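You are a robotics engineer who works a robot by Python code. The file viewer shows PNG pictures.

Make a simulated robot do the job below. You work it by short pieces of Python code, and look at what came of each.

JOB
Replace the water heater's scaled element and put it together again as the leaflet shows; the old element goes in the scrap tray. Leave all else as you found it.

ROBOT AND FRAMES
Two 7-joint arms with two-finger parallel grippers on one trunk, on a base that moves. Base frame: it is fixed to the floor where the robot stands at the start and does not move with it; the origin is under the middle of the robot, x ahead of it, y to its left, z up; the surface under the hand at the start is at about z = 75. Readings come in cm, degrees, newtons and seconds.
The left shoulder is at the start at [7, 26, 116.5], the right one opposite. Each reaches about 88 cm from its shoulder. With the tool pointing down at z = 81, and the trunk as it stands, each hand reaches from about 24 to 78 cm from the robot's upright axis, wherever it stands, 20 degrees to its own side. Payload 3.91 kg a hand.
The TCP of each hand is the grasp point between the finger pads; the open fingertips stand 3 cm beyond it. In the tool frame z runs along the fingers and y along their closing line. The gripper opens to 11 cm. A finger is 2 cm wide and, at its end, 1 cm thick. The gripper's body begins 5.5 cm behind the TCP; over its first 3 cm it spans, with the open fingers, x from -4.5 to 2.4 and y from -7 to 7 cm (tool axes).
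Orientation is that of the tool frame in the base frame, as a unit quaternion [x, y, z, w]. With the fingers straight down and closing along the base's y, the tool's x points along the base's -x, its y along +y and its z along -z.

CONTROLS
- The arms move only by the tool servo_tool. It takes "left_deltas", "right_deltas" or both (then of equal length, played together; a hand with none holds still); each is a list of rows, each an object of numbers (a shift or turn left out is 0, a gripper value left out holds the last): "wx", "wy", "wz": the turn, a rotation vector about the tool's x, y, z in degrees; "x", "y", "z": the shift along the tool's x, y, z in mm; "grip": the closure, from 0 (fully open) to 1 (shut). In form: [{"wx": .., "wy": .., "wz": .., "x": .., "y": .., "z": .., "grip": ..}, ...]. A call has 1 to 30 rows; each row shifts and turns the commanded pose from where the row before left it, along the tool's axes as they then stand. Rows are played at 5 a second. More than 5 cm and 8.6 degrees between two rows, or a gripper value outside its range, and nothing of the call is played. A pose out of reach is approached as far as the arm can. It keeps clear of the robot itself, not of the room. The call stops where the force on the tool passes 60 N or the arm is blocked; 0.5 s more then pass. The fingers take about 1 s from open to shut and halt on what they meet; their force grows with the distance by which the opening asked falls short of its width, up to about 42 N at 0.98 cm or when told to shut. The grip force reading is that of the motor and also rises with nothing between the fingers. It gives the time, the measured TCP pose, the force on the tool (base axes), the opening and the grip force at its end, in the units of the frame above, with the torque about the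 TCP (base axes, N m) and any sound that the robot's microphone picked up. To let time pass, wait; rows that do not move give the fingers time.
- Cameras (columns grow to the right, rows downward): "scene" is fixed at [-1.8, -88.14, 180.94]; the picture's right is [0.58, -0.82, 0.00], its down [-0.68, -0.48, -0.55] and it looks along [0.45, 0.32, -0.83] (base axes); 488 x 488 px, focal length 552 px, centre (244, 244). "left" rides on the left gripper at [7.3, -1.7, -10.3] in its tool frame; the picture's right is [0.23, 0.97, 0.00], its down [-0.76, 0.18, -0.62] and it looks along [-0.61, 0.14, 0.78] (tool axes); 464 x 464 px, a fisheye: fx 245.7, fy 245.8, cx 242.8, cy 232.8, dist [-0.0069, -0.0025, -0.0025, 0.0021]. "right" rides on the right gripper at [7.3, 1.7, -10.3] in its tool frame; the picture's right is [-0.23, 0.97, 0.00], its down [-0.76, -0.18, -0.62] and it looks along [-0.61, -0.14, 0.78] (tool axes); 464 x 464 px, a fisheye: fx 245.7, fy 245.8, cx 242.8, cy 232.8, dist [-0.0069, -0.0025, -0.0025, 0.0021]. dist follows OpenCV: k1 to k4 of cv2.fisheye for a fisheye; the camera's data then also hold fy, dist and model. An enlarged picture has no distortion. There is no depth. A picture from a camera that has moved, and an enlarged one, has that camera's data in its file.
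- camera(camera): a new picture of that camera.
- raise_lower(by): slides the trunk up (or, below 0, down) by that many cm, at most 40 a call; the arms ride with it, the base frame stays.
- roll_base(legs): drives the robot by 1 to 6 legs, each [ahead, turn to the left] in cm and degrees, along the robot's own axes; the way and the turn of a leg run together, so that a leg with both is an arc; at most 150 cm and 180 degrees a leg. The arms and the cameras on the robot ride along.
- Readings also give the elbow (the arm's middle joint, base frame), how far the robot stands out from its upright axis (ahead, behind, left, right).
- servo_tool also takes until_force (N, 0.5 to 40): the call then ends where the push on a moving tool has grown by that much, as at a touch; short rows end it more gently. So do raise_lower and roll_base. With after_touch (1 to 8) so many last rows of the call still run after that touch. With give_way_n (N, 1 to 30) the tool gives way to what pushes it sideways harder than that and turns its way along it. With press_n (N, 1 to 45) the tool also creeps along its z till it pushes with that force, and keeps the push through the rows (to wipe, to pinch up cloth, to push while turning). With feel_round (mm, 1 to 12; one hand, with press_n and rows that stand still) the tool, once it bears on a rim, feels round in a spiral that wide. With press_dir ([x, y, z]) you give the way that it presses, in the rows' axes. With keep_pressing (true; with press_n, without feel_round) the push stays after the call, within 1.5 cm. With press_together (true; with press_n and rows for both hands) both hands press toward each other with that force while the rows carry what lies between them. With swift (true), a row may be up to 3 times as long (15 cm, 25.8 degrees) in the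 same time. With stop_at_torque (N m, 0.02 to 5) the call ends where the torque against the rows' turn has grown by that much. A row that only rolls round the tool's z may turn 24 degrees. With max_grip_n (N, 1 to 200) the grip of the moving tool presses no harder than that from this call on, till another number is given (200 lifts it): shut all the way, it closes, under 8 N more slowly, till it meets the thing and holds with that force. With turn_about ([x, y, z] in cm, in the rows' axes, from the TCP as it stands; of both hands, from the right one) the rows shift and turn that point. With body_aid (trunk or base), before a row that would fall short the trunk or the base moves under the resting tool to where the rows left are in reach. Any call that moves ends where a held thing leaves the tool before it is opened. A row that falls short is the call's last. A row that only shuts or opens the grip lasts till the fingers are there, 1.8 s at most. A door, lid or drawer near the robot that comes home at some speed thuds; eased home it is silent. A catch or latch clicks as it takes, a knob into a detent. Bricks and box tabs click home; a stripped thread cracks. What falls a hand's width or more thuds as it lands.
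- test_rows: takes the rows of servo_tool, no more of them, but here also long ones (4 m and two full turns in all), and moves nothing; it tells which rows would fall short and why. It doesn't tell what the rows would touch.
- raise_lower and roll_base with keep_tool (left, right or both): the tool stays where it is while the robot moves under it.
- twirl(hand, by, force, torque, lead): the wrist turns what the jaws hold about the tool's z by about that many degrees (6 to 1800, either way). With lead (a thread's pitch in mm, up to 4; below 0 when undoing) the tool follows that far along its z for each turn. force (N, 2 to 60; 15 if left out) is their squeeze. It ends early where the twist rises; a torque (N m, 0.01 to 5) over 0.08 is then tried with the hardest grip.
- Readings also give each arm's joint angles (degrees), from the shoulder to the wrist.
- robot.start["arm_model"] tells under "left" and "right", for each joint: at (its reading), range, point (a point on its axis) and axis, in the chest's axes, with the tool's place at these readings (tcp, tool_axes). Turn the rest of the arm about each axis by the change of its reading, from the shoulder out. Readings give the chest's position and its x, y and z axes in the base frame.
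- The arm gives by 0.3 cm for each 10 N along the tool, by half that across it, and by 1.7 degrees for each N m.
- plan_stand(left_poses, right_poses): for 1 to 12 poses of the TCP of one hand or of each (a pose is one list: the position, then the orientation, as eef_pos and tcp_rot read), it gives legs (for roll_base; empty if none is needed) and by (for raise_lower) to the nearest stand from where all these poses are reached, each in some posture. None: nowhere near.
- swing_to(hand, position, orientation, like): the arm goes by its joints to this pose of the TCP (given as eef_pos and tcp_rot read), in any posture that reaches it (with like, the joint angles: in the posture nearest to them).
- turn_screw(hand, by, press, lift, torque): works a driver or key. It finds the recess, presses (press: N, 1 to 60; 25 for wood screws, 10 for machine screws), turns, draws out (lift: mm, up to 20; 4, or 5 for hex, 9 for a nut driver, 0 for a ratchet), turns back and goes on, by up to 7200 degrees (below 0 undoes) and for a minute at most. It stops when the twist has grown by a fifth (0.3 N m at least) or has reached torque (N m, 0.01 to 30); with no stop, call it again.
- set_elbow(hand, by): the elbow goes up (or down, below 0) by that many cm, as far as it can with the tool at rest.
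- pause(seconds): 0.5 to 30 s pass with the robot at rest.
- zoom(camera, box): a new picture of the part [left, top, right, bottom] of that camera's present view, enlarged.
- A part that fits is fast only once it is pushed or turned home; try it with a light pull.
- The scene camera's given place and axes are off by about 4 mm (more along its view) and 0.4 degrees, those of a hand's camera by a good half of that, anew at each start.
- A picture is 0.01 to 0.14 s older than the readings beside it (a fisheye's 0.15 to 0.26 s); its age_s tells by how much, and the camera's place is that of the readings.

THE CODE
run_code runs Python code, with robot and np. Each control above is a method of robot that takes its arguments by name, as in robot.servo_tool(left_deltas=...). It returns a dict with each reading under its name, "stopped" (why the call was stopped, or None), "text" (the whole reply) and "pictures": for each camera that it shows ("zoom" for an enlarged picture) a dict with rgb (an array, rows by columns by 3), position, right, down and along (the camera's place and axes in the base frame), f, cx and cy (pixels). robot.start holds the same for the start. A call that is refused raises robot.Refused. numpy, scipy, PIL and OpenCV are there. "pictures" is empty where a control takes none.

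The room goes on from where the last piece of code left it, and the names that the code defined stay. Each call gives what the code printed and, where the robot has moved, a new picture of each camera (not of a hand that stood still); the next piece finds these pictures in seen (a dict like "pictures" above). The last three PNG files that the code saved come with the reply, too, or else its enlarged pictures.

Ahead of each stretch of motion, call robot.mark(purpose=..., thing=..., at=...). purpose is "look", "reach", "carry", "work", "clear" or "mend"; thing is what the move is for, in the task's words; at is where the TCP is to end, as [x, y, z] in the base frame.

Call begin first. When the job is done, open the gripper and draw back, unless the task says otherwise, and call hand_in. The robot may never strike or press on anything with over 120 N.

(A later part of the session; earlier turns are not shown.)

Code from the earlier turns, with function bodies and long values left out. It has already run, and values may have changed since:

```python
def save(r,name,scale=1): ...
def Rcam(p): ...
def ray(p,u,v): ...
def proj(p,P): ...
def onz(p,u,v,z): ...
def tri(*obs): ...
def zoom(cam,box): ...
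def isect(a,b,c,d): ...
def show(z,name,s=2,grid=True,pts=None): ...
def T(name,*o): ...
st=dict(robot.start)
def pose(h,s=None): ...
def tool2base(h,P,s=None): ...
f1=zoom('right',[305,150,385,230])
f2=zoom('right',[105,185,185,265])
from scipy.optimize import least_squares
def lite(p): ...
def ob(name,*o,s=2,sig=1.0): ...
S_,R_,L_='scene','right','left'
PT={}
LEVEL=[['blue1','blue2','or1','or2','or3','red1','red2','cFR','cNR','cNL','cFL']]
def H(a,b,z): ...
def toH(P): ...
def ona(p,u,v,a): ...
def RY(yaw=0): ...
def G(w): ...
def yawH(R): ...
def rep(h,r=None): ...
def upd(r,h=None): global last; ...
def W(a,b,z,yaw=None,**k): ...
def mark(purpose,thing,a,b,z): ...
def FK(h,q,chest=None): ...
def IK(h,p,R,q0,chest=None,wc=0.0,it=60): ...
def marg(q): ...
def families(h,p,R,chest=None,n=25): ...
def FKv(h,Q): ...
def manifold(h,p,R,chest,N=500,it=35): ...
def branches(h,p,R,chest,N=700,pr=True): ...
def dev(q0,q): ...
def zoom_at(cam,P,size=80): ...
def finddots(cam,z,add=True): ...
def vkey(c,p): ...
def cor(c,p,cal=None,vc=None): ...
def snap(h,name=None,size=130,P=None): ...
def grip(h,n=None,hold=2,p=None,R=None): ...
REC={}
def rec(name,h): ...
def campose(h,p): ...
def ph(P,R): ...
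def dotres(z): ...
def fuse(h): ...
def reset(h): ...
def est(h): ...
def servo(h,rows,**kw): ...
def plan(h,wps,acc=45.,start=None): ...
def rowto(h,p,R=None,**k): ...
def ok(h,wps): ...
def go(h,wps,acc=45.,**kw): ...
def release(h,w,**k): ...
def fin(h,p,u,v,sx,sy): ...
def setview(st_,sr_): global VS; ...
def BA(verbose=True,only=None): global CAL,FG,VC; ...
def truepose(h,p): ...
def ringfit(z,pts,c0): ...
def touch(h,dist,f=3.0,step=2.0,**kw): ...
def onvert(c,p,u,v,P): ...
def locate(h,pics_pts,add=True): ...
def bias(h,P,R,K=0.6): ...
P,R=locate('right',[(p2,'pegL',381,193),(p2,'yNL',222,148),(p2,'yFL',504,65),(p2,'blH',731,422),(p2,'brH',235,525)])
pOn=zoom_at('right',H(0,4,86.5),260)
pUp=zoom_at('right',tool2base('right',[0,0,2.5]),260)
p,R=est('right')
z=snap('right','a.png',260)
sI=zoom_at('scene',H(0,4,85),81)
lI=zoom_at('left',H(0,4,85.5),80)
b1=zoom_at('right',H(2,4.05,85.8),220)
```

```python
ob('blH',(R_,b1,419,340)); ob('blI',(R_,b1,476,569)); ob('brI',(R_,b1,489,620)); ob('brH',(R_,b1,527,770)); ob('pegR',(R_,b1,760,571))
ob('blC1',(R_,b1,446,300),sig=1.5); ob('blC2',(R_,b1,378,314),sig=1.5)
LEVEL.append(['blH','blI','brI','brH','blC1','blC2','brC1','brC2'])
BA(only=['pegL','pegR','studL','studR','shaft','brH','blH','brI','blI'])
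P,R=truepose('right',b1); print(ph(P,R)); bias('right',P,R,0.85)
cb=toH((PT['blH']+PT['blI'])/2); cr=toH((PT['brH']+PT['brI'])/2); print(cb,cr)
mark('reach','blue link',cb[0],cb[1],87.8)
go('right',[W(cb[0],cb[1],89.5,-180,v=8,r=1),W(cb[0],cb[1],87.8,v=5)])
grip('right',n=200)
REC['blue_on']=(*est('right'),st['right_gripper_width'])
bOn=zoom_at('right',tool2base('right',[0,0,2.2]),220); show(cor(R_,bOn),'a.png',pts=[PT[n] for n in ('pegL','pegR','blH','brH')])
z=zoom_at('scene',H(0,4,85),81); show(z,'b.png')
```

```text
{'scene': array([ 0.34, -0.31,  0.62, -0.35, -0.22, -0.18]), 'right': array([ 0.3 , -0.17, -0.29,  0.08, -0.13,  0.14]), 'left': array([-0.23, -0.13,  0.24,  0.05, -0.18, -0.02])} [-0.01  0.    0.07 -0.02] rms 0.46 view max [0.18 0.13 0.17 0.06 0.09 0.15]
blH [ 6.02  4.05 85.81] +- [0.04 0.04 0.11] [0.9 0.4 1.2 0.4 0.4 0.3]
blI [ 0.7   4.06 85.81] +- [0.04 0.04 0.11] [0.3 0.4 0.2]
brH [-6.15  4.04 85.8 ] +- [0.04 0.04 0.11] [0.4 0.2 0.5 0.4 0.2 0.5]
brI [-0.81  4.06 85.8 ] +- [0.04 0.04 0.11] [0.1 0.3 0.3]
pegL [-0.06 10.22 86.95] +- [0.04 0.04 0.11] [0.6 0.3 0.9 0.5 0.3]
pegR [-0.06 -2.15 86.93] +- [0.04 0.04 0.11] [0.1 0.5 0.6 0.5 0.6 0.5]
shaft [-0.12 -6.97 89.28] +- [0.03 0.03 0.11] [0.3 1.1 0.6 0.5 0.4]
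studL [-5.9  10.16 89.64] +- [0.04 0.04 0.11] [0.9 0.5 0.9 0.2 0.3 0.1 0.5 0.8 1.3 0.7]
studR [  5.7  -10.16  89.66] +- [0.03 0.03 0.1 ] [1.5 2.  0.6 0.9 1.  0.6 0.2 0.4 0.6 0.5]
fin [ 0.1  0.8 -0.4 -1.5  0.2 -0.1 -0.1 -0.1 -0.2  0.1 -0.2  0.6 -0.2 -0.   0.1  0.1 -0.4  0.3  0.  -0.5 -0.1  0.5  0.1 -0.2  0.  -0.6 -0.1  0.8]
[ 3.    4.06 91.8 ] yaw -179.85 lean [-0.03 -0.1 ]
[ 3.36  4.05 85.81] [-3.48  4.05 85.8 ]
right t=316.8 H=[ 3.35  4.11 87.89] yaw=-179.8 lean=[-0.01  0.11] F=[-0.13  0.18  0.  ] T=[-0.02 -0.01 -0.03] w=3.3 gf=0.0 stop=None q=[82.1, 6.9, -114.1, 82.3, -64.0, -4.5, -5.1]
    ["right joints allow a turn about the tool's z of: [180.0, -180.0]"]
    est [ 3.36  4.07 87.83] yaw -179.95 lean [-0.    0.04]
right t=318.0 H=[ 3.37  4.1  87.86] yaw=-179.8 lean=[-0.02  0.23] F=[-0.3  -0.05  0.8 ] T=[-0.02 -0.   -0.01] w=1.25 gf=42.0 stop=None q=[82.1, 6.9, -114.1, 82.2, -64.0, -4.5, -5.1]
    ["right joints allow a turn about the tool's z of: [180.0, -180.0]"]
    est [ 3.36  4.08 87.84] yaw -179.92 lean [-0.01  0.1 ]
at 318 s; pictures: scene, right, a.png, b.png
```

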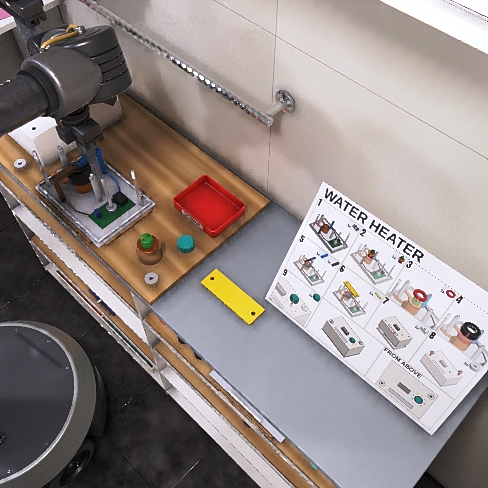

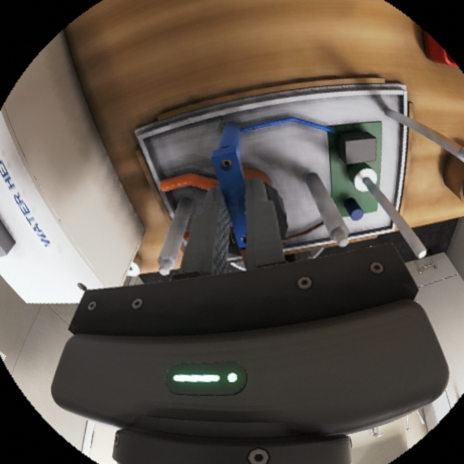

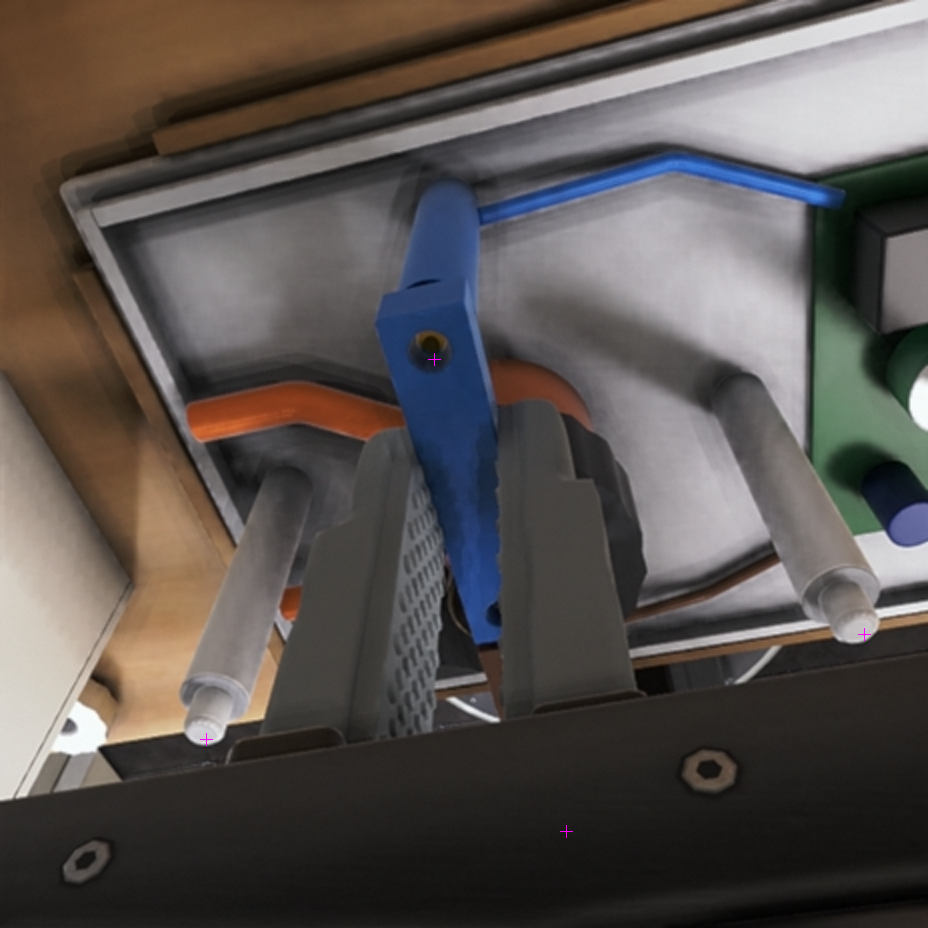

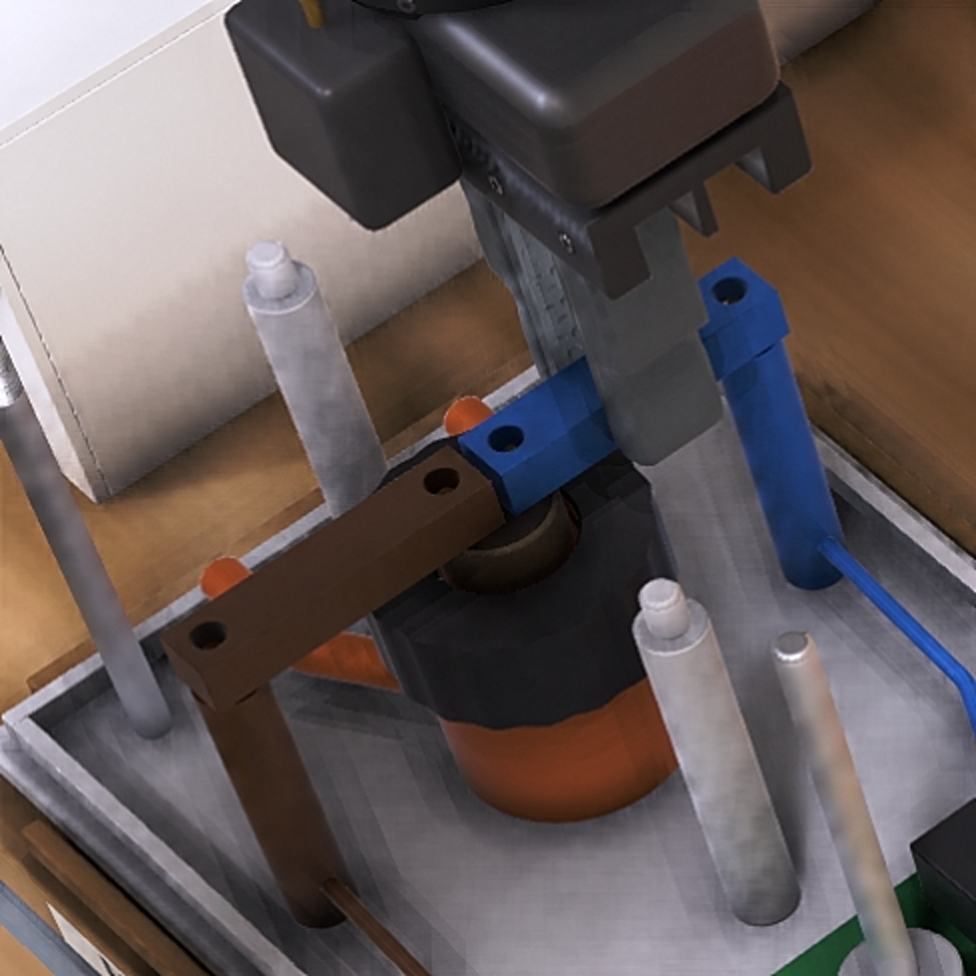

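```python
P,R=locate('right',[(bOn,'blH',430,350),(bOn,'pegL',204,731),(bOn,'pegR',858,624),(bOn,'blC1',464,301),(bOn,'blC2',376,324)])
REC['blue_on_true']=(P,R)
mark('work','blue link',cb[0],cb[1],90.5)
p,R=est('right')
go('right',[dict(p=p+[0,0,1.3],v=2,r=0),dict(p=p+[0,0,2.6],v=5)])
bUp=zoom_at('right',tool2base('right',[0,0,2.2]),220); show(bUp,'a.png')
sB1=zoom_at('scene',H(0,4,85),81); show(sB1,'b.png')
```

```text
true [ 3.39  4.07 87.75] yaw -179.95 lean [-0.03 -0.03] res [ 0.   1.1  0.   0.3  0.   0.9 -0.5  0.2  0.7 -2. ] | est [ 3.36  4.08 87.84] yaw -179.92 lean [-0.01  0.1 ]
right t=319.5 H=[ 3.53  4.06 90.29] yaw=-179.8 lean=[-0.02  0.23] F=[-0.76 -0.93  0.2 ] T=[ 0.   -0.01 -0.01] w=1.25 gf=42.0 stop=None q=[84.5, 7.8, -112.6, 85.1, -66.2, -3.5, -3.4]
    ["right joints allow a turn about the tool's z of: [180.0, -180.0]", 'heard: pop']
    est [ 3.41  4.07 90.39] yaw -179.90 lean [-0.01  0.14]
at 319 s; pictures: scene, right, a.png, b.png
```

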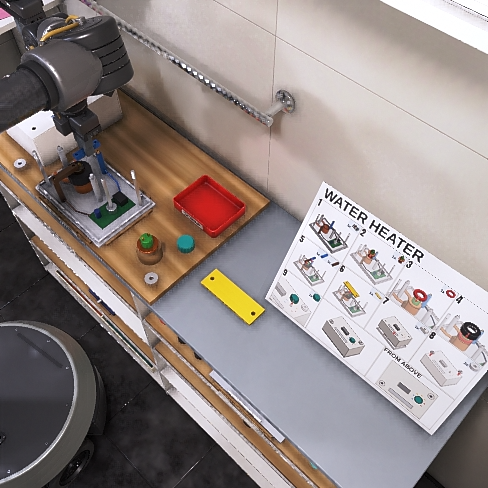

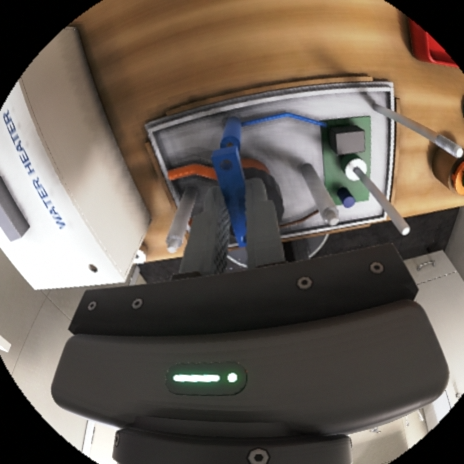

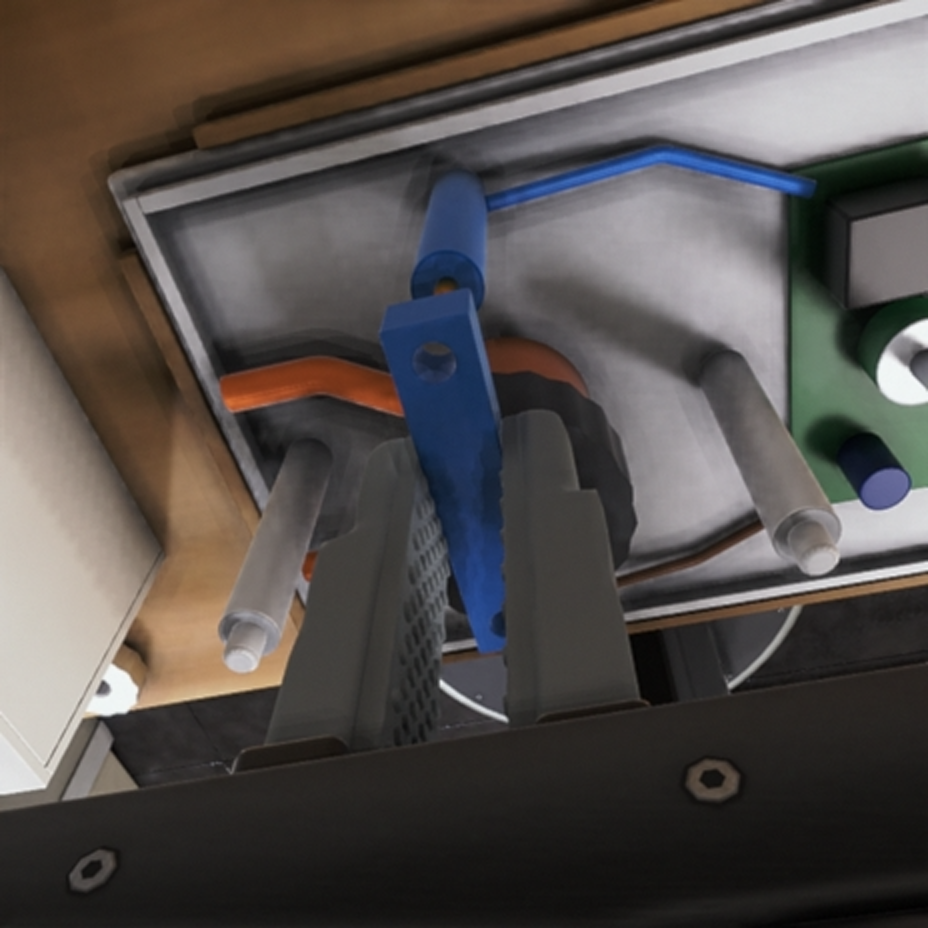

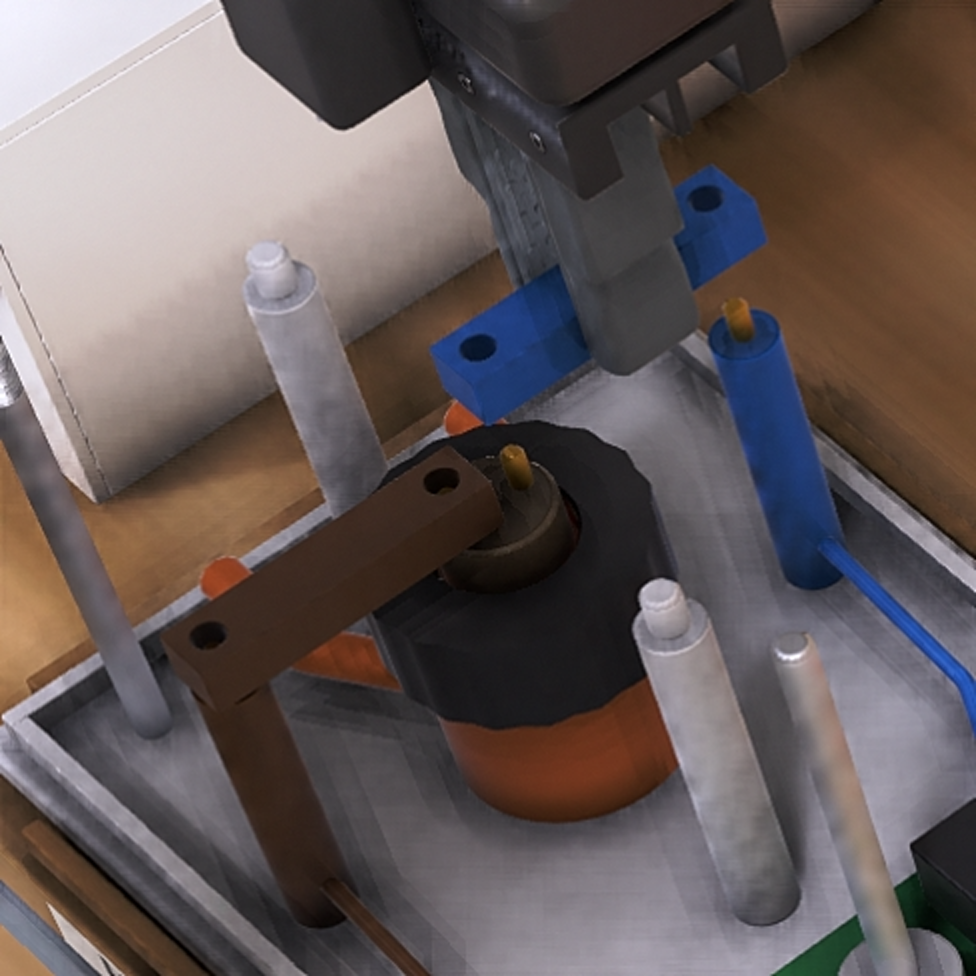

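```python
mark('carry','blue link',-4.5,-54,78.1)
p,R=est('right')
go('right',[dict(p=p+[0,0,5],v=14,r=2.5),W(-4.5,-54,95,-180,r=10),W(-4.5,-54,79.0)])
touch('right',1.8,2.5)
REC['blue_off']=(*est('right'),1.25)
z=snap('right','b.png',220)
mark('clear','blue link',-4.5,-54,90)
release('right',3.0)
blOff=snap('right',None,220)
mark('reach','brown link',cr[0],cr[1],87.8)
go('right',[W(-4.5,-54,95,v=20,r=9),W(cr[0],cr[1],95.5,-180,w=3.2,r=2.5),W(cr[0],cr[1],91.5,v=10)])
b2=zoom_at('right',H(-1.5,4.05,85.8),220); show(cor(R_,b2),'a.png',pts=[PT[n] for n in ('pegL','pegR','brI','brH')])
```

```text
right t=324.3 H=[ -4.56 -54.04  78.86] yaw=-179.8 lean=[-0.01  0.11] F=[ 0.05  0.31 -0.1 ] T=[ 0.   -0.02 -0.02] w=1.25 gf=42.0 stop=None q=[67.5, 70.7, -123.8, 75.6, -34.6, 4.5, -71.4]
    ["right joints allow a turn about the tool's z of: [260.0, -100.0]"]
    est [ -4.52 -54.01  78.96] yaw -179.95 lean [-0.    0.04]
right t=326.0 H=[ -4.47 -54.08  77.97] yaw=-179.8 lean=[-0.01  0.11] F=[0.9  0.04 1.3 ] T=[-0.04  0.02 -0.04] w=1.25 gf=42.0 stop=stopped in row 6 (right hand): the force on the tool changed by as much as was asked; the commanded pose now lies on the row's line, as far along as the tool got q=[66.3, 69.9, -123.6, 74.2, -33.7, 5.2, -71.3]
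    ["right joints allow a turn about the tool's z of: [260.0, -110.0]", "stopped in row 6 (right hand): the force on the tool changed by as much as was asked; the commanded pose now lies on the row's line, as far along as the tool got"]
    est [ -4.47 -54.08  77.97] yaw -179.85 lean [-0.01  0.11]
    est [ -4.5  -54.03  77.97] yaw -179.92 lean [-0.    0.06]
right t=326.5 H=[ -4.45 -54.11  77.94] yaw=-179.8 lean=[-0.01  0.11] F=[0.   0.61 0.  ] T=[-0.01  0.02  0.01] w=2.95 gf=0.0 stop=None q=[66.3, 69.8, -123.6, 74.0, -33.7, 5.3, -71.3]
    ["right joints allow a turn about the tool's z of: [260.0, -110.0]"]
    est [ -4.49 -54.06  77.96] yaw -179.90 lean [-0.01  0.08]
right t=331.4 H=[-3.42  4.13 91.67] yaw=-179.8 lean=[ 0.13 -0.22] F=[0.05 0.31 0.1 ] T=[-0.03  0.01 -0.01] w=3.18 gf=0.2 stop=None q=[87.4, 6.9, -115.0, 101.4, -65.9, -7.4, 12.6]
    ["right joints allow a turn about the tool's z of: [160.0, -190.0]"]
    est [-3.46  4.08 91.55] yaw -179.95 lean [ 0.04 -0.07]
at 331 s; pictures: scene, right, b.png, a.png
```

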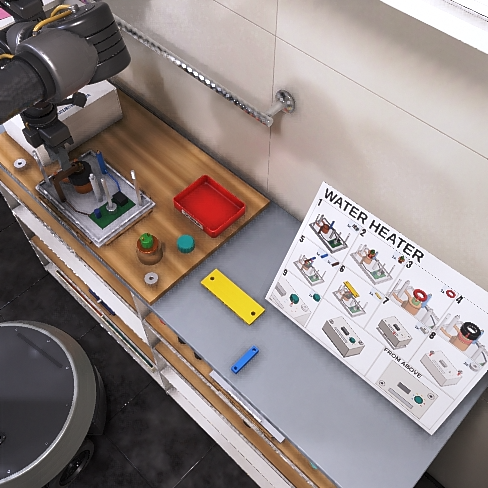

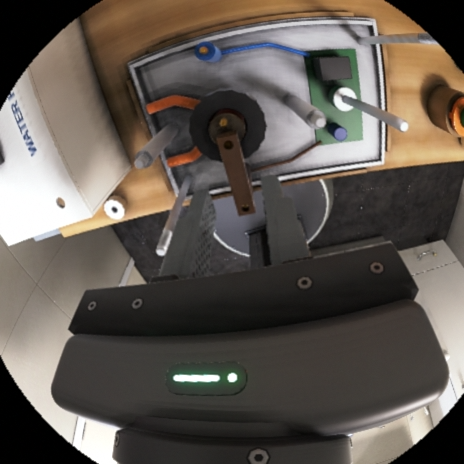

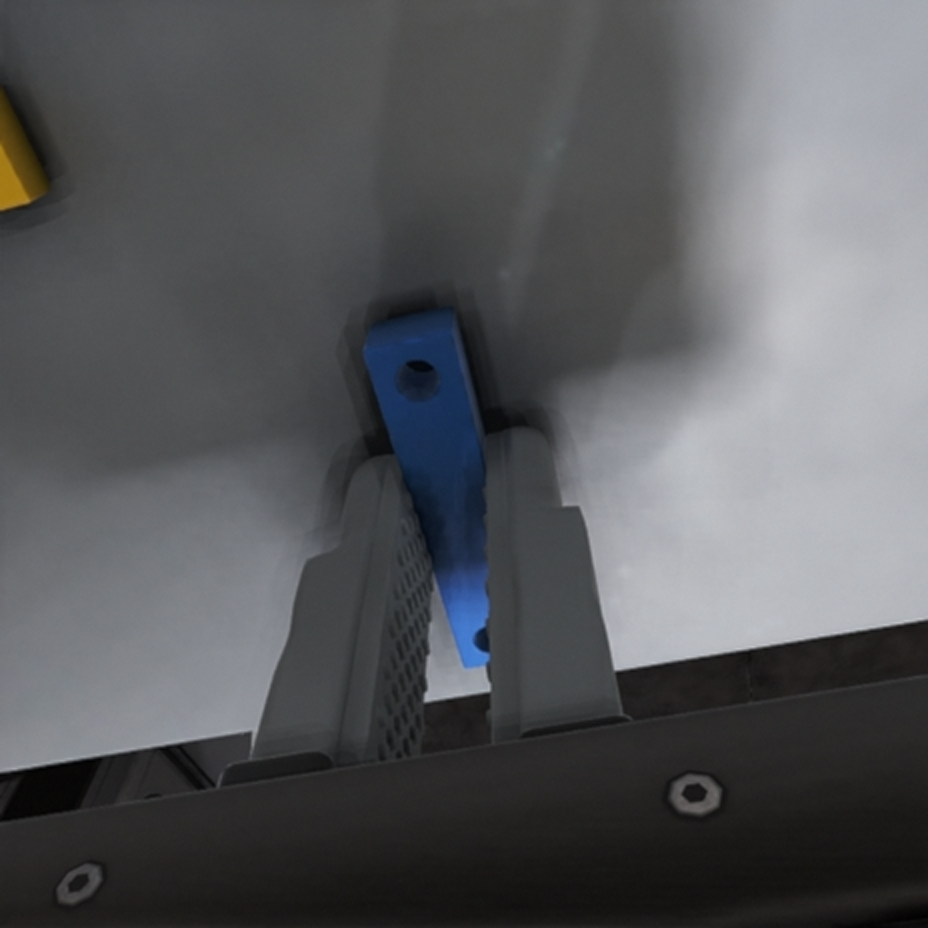

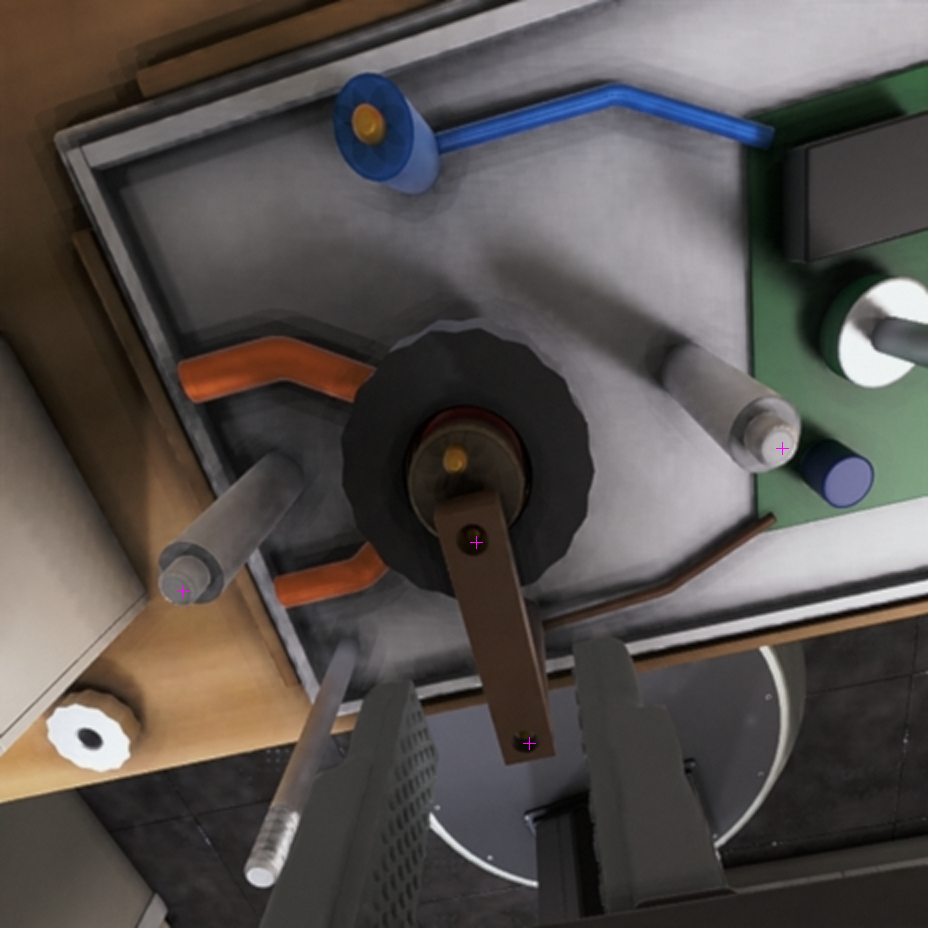

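```python
ob('brI',(R_,b2,473,540)); ob('brH',(R_,b2,524,742)); ob('pegR',(R_,b2,778,445)); ob('pegL',(R_,b2,178,586)); ob('studL',(R_,b2,260,876))
ob('blPin',(R_,b2,366,122),(S_,sB1,734,303)); ob('oldF',(R_,b2,454,463),(S_,sB1,511,451))
BA(only=['blPin','oldF'])
P,R=truepose('right',b2); print(ph(P,R)); bias('right',P,R,0.85)
mark('reach','brown link',cr[0],cr[1],87.8)
go('right',[W(cr[0],cr[1],89.5,-180,v=8,r=1),W(cr[0],cr[1],87.8,v=5)])
grip('right',n=200)
REC['brown_on']=(*est('right'),st['right_gripper_width'])
brOn=zoom_at('right',tool2base('right',[1,0,2.2]),240); show(cor(R_,brOn),'a.png',pts=[PT[n] for n in ('pegL','pegR','brI','blPin')])
assert 1.1<st['right_gripper_width']<1.4 and np.linalg.norm(st['right_contact_force'])<6
mark('work','brown link',cr[0],cr[1],90.5)
p,R=est('right')
go('right',[dict(p=p+[0,0,1.3],v=2,r=0),dict(p=p+[0,0,2.6],v=5)])
brUp=zoom_at('right',tool2base('right',[1,0,2.2]),240); show(brUp,'b.png')
sB2=zoom_at('scene',H(0,4,85),81); show(sB2,'c.png')
```

```text
{'scene': array([ 0.35, -0.35,  0.64, -0.33, -0.22, -0.2 ]), 'right': array([ 0.3 , -0.16, -0.28,  0.05, -0.12,  0.15]), 'left': array([-0.22, -0.13,  0.25,  0.05, -0.16, -0.02])} [-0.01 -0.    0.07 -0.02] rms 0.47 view max [0.19 0.13 0.17 0.07 0.08 0.14]
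blPin [ 6.03  4.03 85.5 ] +- [0.05 0.05 0.14] [0.2 0.3]
oldF [ 0.7   4.04 85.47] +- [0.04 0.05 0.13] [0.2 0.2]
fin [ 0.1  0.8 -0.4 -1.5  0.1 -0.1 -0.2 -0.2 -0.3  0.1 -0.2  0.6 -0.2 -0.   0.1  0.  -0.4  0.3 -0.  -0.6 -0.1  0.5  0.1 -0.2 -0.  -0.6 -0.2  0.8]
[-3.35  3.99 91.61] yaw -179.93 lean [ 0.19 -0.49]
right t=332.7 H=[-3.49  4.21 87.68] yaw=179.6 lean=[-0.23 -0.02] F=[ 0.53 -0.12  0.3 ] T=[ 0.   -0.01  0.02] w=3.18 gf=0.0 stop=None q=[82.9, 6.2, -116.9, 96.7, -63.2, -9.9, 9.3]
    ["right joints allow a turn about the tool's z of: [170.0, -190.0]"]
    est [-3.48  4.1  87.76] yaw 179.87 lean [-0.07 -0.01]
right t=333.9 H=[-3.45  4.1  87.82] yaw=179.6 lean=[0.09 0.35] F=[ 0.21 -1.28 -0.7 ] T=[-0.02 -0.03  0.03] w=1.29 gf=41.8 stop=None q=[82.9, 6.5, -116.8, 97.2, -63.1, -10.5, 9.4]
    ["right joints allow a turn about the tool's z of: [170.0, -190.0]"]
    est [-3.47  4.1  87.78] yaw 179.78 lean [-0.02  0.11]
right t=335.3 H=[-3.38  4.08 90.54] yaw=179.6 lean=[0.08 0.47] F=[ 0.17  0.23 -0.5 ] T=[-0.02  0.01 -0.01] w=1.29 gf=42.3 stop=None q=[85.7, 7.3, -115.0, 100.6, -65.2, -8.9, 11.8]
    ["right joints allow a turn about the tool's z of: [160.0, -190.0]", 'heard: pop']
    est [-3.44  4.09 90.43] yaw 179.72 lean [0.01 0.22]
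at 335 s; pictures: scene, right, a.png, b.png, c.png
```

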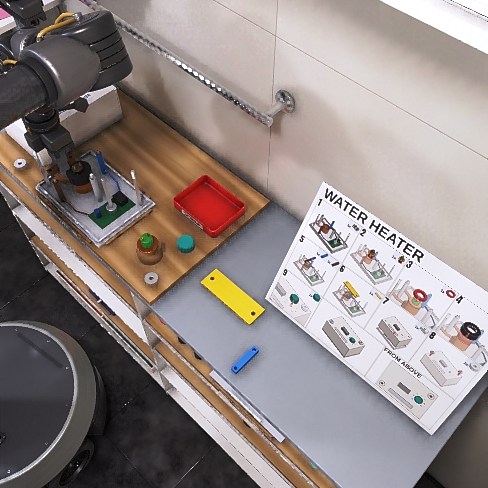

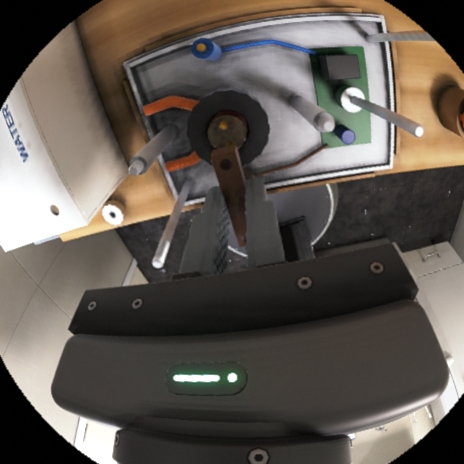

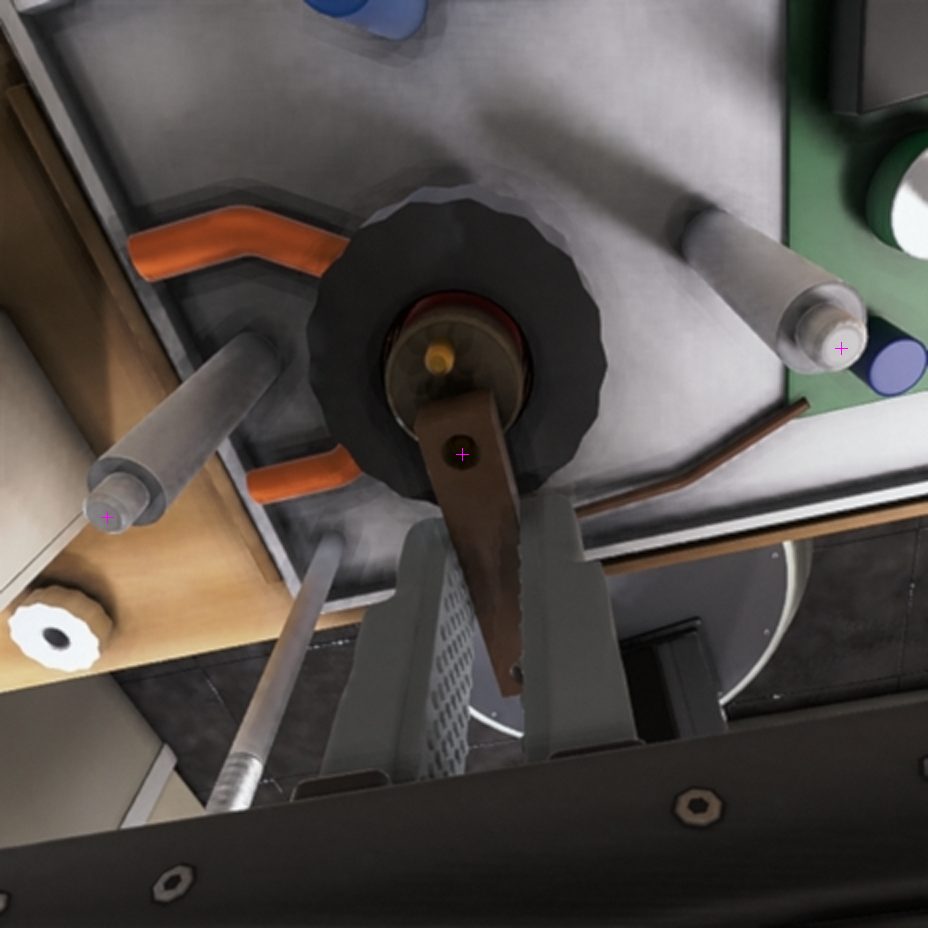

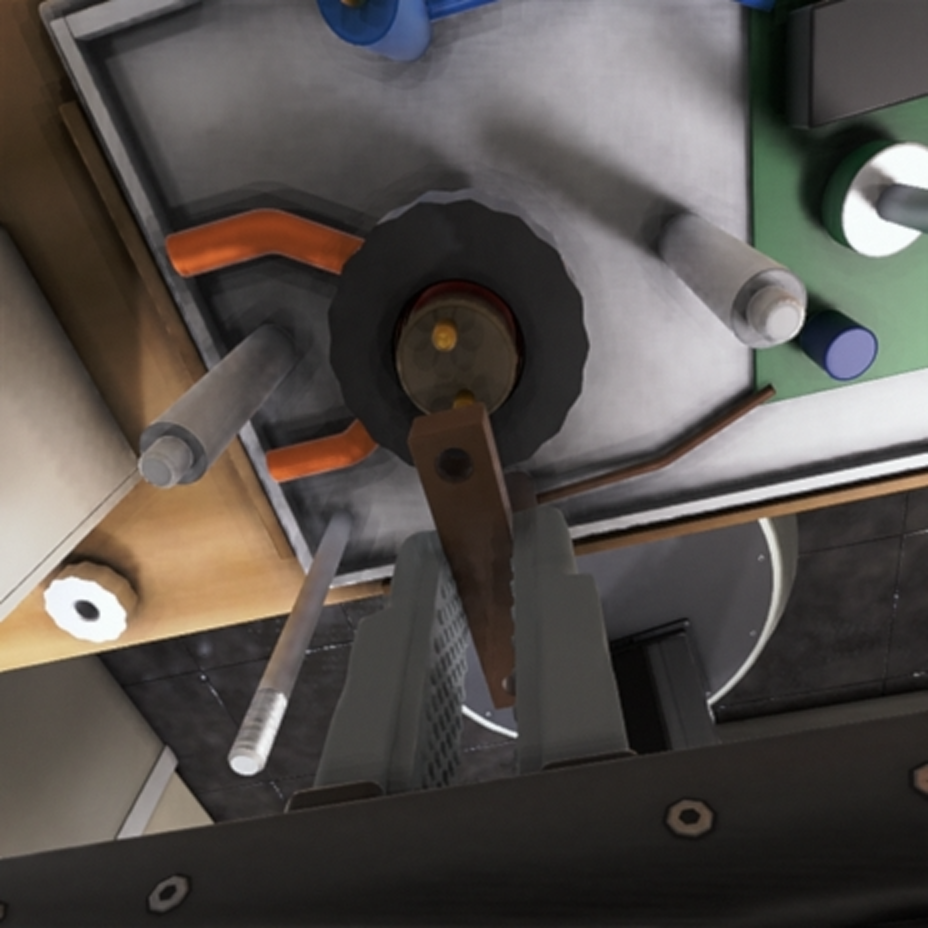

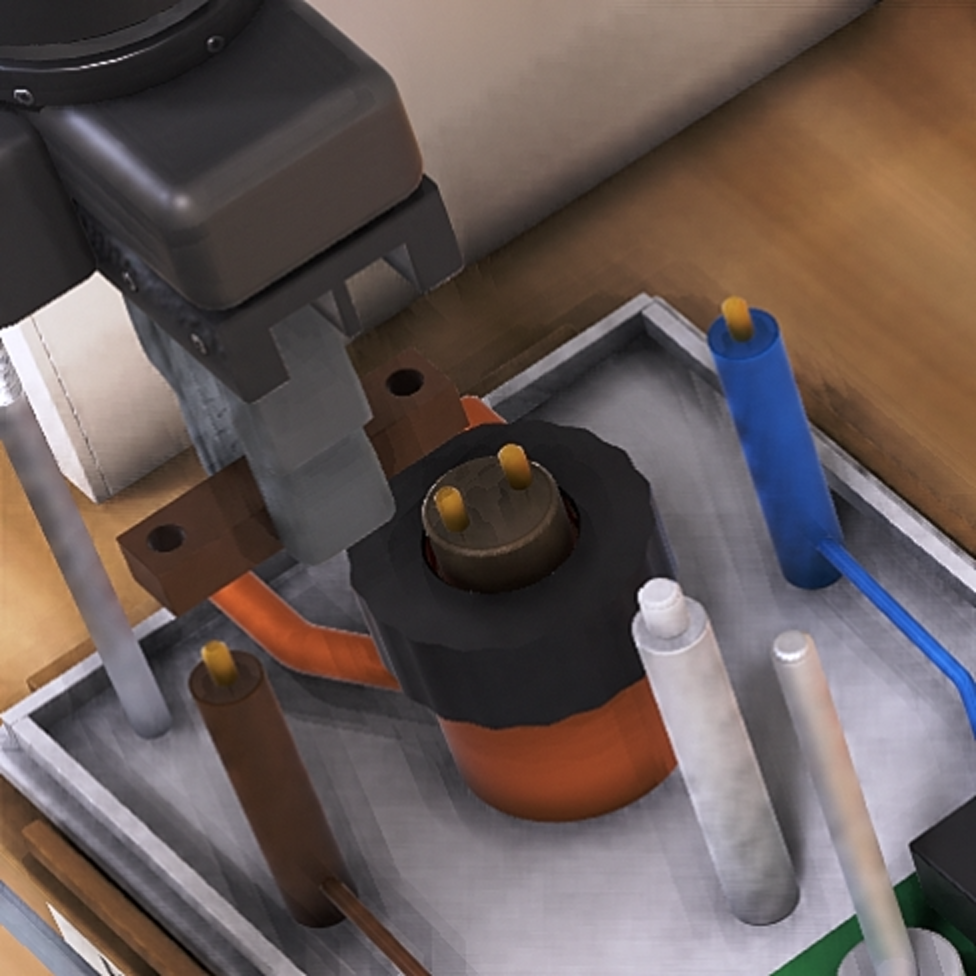

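```python
P,R=locate('right',[(brOn,'brI',460,452),(brOn,'pegL',103,516),(brOn,'pegR',840,345),(brOn,'oldF',439,361)]); REC['brown_on_true']=(P,R)
P,R=locate('right',[(brUp,'pegL',155,468),(brUp,'pegR',782,320),(brUp,'oldF',443,339),(brUp,'studL',245,764)])
EC=(PT['blI']+PT['brI'])/2; print(toH(EC))
def ringfit2(c,z,pts,c0,z0=84):
    zc=cor(c,z)
    def f(x):
        P=np.array([onz(zc,u/2,v/2,x[0]) for u,v in pts]); return np.linalg.norm(P[:,:2]-c0[:2],axis=1)-x[1]
    s=least_squares(f,[z0,2]); return s.x,s.fun
print('nut top',ringfit2(S_,sB2,[(349,553),(366,599),(406,631),(462,645),(529,638),(541,421),(592,430),(630,452),(652,489)],EC))
print('nut top',ringfit2(R_,brUp,[(468,198),(515,214),(554,245),(581,292),(589,346),(577,395),(551,437),(329,323),(337,375),(357,419),(337,273)],EC))
print('nut bottom',ringfit2(S_,sB2,[(432,711),(490,727),(553,722),(610,697),(400,682)],EC,82))
print('head top',ringfit2(S_,sB2,[(424,513),(440,547),(480,560),(535,545),(558,505),(545,472),(470,461)],EC,85))
mark('carry','brown link',-4.5,-49,78.1)
p,R=est('right')
go('right',[dict(p=p+[0,0,5],v=14,r=2.5),W(-4.5,-49,95,-180,r=10),W(-4.5,-49,79.0)])
touch('right',1.8,2.5)
REC['brown_off']=(*est('right'),1.25)
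lN=zoom_at('left',H(0,4,84.5),80); show(lN,'a.png')
```

```text
true [-3.46  4.04 87.76] yaw 179.57 lean [0.1  0.11] res [-0.2  0.1  0.6 -0.6  0.4  0.  -0.8  0.5] | est [-3.44  4.09 90.43] yaw 179.72 lean [0.01 0.22]
true [-3.45  4.03 90.28] yaw 179.66 lean [0.18 0.23] res [ 0.4  0.6 -0.3  0.  -0.5 -0.3  1.  -1.1] | est [-3.44  4.09 90.43] yaw 179.72 lean [0.01 0.22]
[-0.05  4.06 85.8 ]
nut top (array([83.83,  2.91]), array([-0.06, -0.06, -0.02,  0.  ,  0.01, -0.06,  0.03,  0.09,  0.07]))
nut top (array([83.44,  2.97]), array([-0.03, -0.02,  0.01,  0.04,  0.05,  0.02,  0.05, -0.06, -0.07,  0.  ,  0.01]))
nut bottom (array([81.33,  2.84]), array([ 0.02,  0.01,  0.01, -0.03, -0.01]))
head top (array([84.45,  1.31]), array([-0.04, -0.03,  0.01,  0.06, -0.03, -0.02,  0.05]))
right t=339.8 H=[ -4.58 -48.93  78.87] yaw=-179.8 lean=[-0.21 -0.25] F=[ 0.12 -1.4  -0.4 ] T=[-0.01 -0.   -0.01] w=1.29 gf=42.0 stop=None q=[67.7, 70.0, -120.6, 83.9, -38.3, -2.8, -66.2]
    ["right joints allow a turn about the tool's z of: [250.0, -110.0]"]
    est [ -4.53 -48.98  78.96] yaw -179.95 lean [-0.07 -0.08]
right t=341.5 H=[ -4.37 -49.06  78.21] yaw=-179.7 lean=[-0.21 -0.25] F=[-0.94  0.15  0.  ] T=[-0.03  0.01  0.02] w=1.29 gf=42.1 stop=stopped in row 6 (right hand): the force on the tool changed by as much as was asked; the commanded pose now lies on the row's line, as far along as the tool got q=[66.4, 69.0, -120.5, 82.5, -37.1, -2.4, -66.2]
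    ["right joints allow a turn about the tool's z of: [250.0, -110.0]", "stopped in row 6 (right hand): the force on the tool changed by as much as was asked; the commanded pose now lies on the row's line, as far along as the tool got"]
    est [ -4.37 -49.06  78.21] yaw -179.73 lean [-0.21 -0.25]
    est [ -4.48 -49.    78.21] yaw -179.88 lean [-0.11 -0.13]
at 341 s; pictures: scene, right, a.png
```

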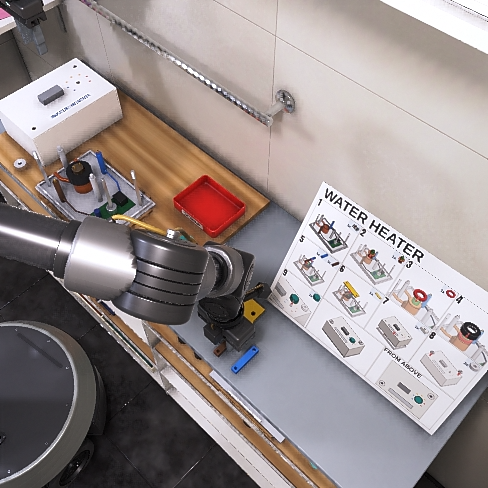

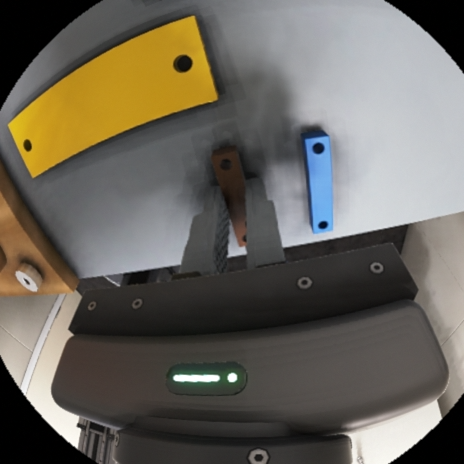

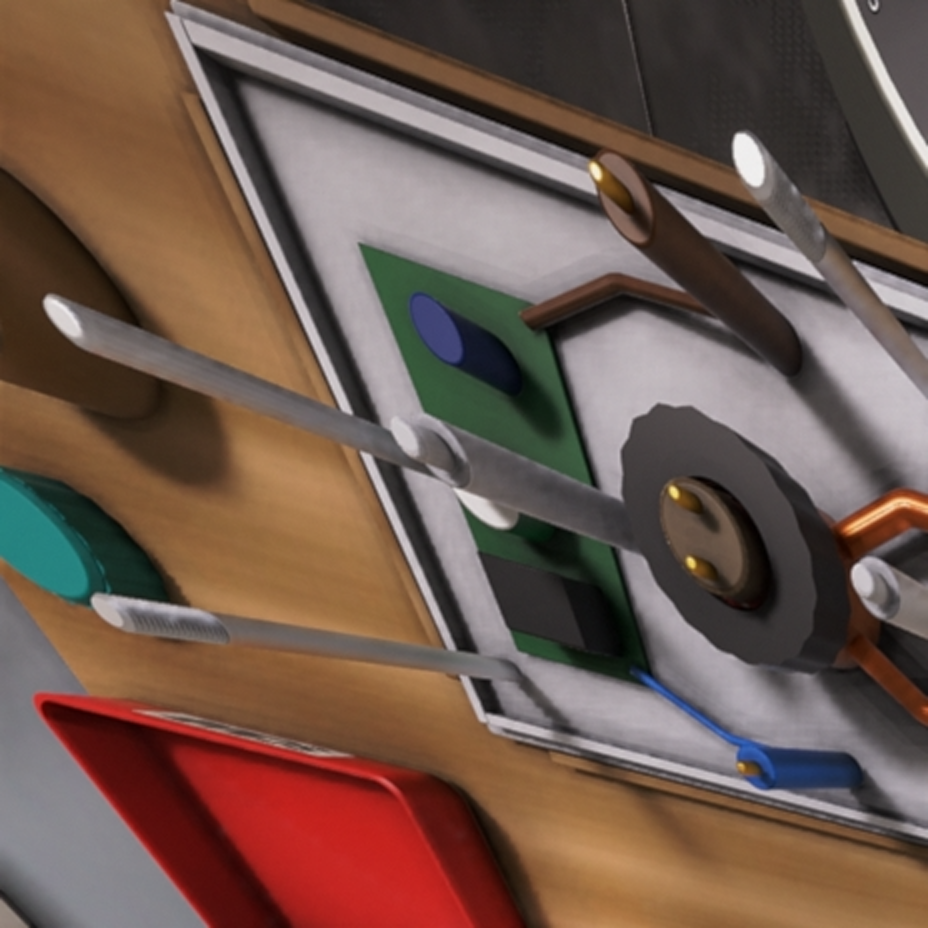

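```python
def ontool(h,p,u,v,axis,val):
    q=cor(h,p,vc={}); P,R=campose(h,p); o=R.inv().apply(q['position']-P); d=R.inv().apply(ray(q,u/2,v/2)); return o+d*(val-o[axis])/d[axis]
for u,v in [(198,284),(255,272),(345,265),(400,320),(495,440),(620,445),(700,525),(760,615),(928,770)]: print(ontool('right',f1,u,v,0,1.0))
for u,v in [(592,238),(490,258),(350,470),(220,550),(130,670),(0,850)]: print(ontool('right',f2,u,v,0,1.0))
for u,v in [(631,575),(642,559),(692,559),(686,572)]: pass
print('gray post dia',np.linalg.norm(onz(cor(S_,sB2),632/2,630/2,86.1)-onz(cor(S_,sB2),710/2,615/2,86.1)),'blue',np.linalg.norm(onz(cor(S_,sB2),708/2,340/2,84.6)-onz(cor(S_,sB2),778/2,325/2,84.6)))
ob('oldN',(S_,sB2,446,494),(L_,lN,674,490)); ob('oldF',(L_,lN,693,564)); ob('brPin',(S_,sB2,214,649),(L_,lN,596,169)); ob('blPin',(L_,lN,743,768))
ob('pegR',(L_,lN,403,437)); ob('pegL',(L_,lN,863,578)); ob('studL',(L_,lN,747,157),sig=1.5)
BA(only=['oldN','oldF','brPin','blPin'])
print('nut top',ringfit2(L_,lN,[(660,404),(693,407),(634,420),(621,456),(623,504),(745,663),(778,668),(807,641),(816,596),(806,533),(779,477),(738,431),(706,635)],EC))
```

```text
[1.   5.57 3.02]
[1.   5.93 3.02]
[1.   6.44 2.86]
[1.   6.49 1.99]
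[1.   6.46 0.41]
[1.   6.99 0.12]
[ 1.    7.01 -0.77]
[ 1.    6.92 -1.6 ]
[ 1.    7.01 -2.9 ]
[ 1.   -5.56  2.96]
[ 1.   -6.31  2.97]
[ 1.   -6.34  0.6 ]
[ 1.   -6.92  0.  ]
[ 1.   -6.97 -1.02]
[ 1.   -7.01 -2.36]
gray post dia 1.4460140001305033 blue 1.3708916014744121
{'scene': array([ 0.37, -0.39,  0.61, -0.3 , -0.21, -0.21]), 'right': array([ 0.3 , -0.16, -0.28,  0.05, -0.13,  0.15]), 'left': array([-0.22, -0.13,  0.25,  0.07, -0.15, -0.02])} [-0.01  0.    0.07 -0.02] rms 0.47 view max [0.19 0.13 0.17 0.07 0.09 0.14]
blPin [ 6.05  4.07 85.43] +- [0.04 0.04 0.12] [0.5 0.5 0.5]
brPin [-6.15  4.04 85.42] +- [0.04 0.05 0.11] [0.4 0.5]
oldF [ 0.71  4.07 85.42] +- [0.04 0.04 0.12] [0.5 0.3 0.3]
oldN [-0.82  4.05 85.45] +- [0.04 0.05 0.11] [0.3 0.5]
fin [ 0.1  0.8 -0.4 -1.4  0.1 -0.1 -0.2 -0.2 -0.3  0.1 -0.2  0.7 -0.2 -0.   0.1  0.  -0.4  0.3 -0.  -0.6 -0.1  0.5  0.1 -0.2 -0.  -0.6 -0.2  0.7]
nut top (array([83.58,  2.97]), array([-0.02, -0.04, -0.  ,  0.01,  0.06,  0.02,  0.06, -0.06, -0.07,  0.04,  0.08,  0.04, -0.13]))
at 341 s; pictures: none, as the robot has not moved
```

```python
mark('clear','brown link',-4.5,-49,90)
release('right',3.0)
brOff=snap('right',None,220)
ec=toH(EC)
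mark('reach','black nut',ec[0],ec[1],85.2)
go('right',[W(-4.5,-49,95,v=20,r=9),W(ec[0],ec[1],95.5,-180,w=6.7,r=2.5),W(ec[0],ec[1],90.5,v=10)])
u1=zoom_at('right',H(0,4.05,85.5),220); show(cor(R_,u1),'a.png',pts=[PT[n] for n in ('pegL','pegR','oldF','oldN','blPin','brPin')])
```

```text
right t=342.0 H=[ -4.36 -49.08  78.17] yaw=-179.8 lean=[-0.21 -0.25] F=[0.6 0.7 0.2] T=[ 0.   -0.01 -0.01] w=2.96 gf=0.0 stop=None q=[66.4, 69.0, -120.5, 82.4, -37.1, -2.4, -66.2]
    ["right joints allow a turn about the tool's z of: [250.0, -110.0]"]
    est [ -4.44 -49.03  78.2 ] yaw -179.87 lean [-0.14 -0.17]
right t=346.9 H=[-0.12  4.03 90.51] yaw=179.9 lean=[0. 0.] F=[-0.23  0.17  0.4 ] T=[ 0.02 -0.02  0.02] w=6.65 gf=0.1 stop=None q=[84.4, 7.8, -113.1, 92.6, -66.4, -6.6, 3.7]
    ["right joints allow a turn about the tool's z of: [170.0, -190.0]"]
    est [-0.07  4.05 90.5 ] yaw 179.97 lean [ 0. -0.]
at 347 s; pictures: scene, right, a.png
```

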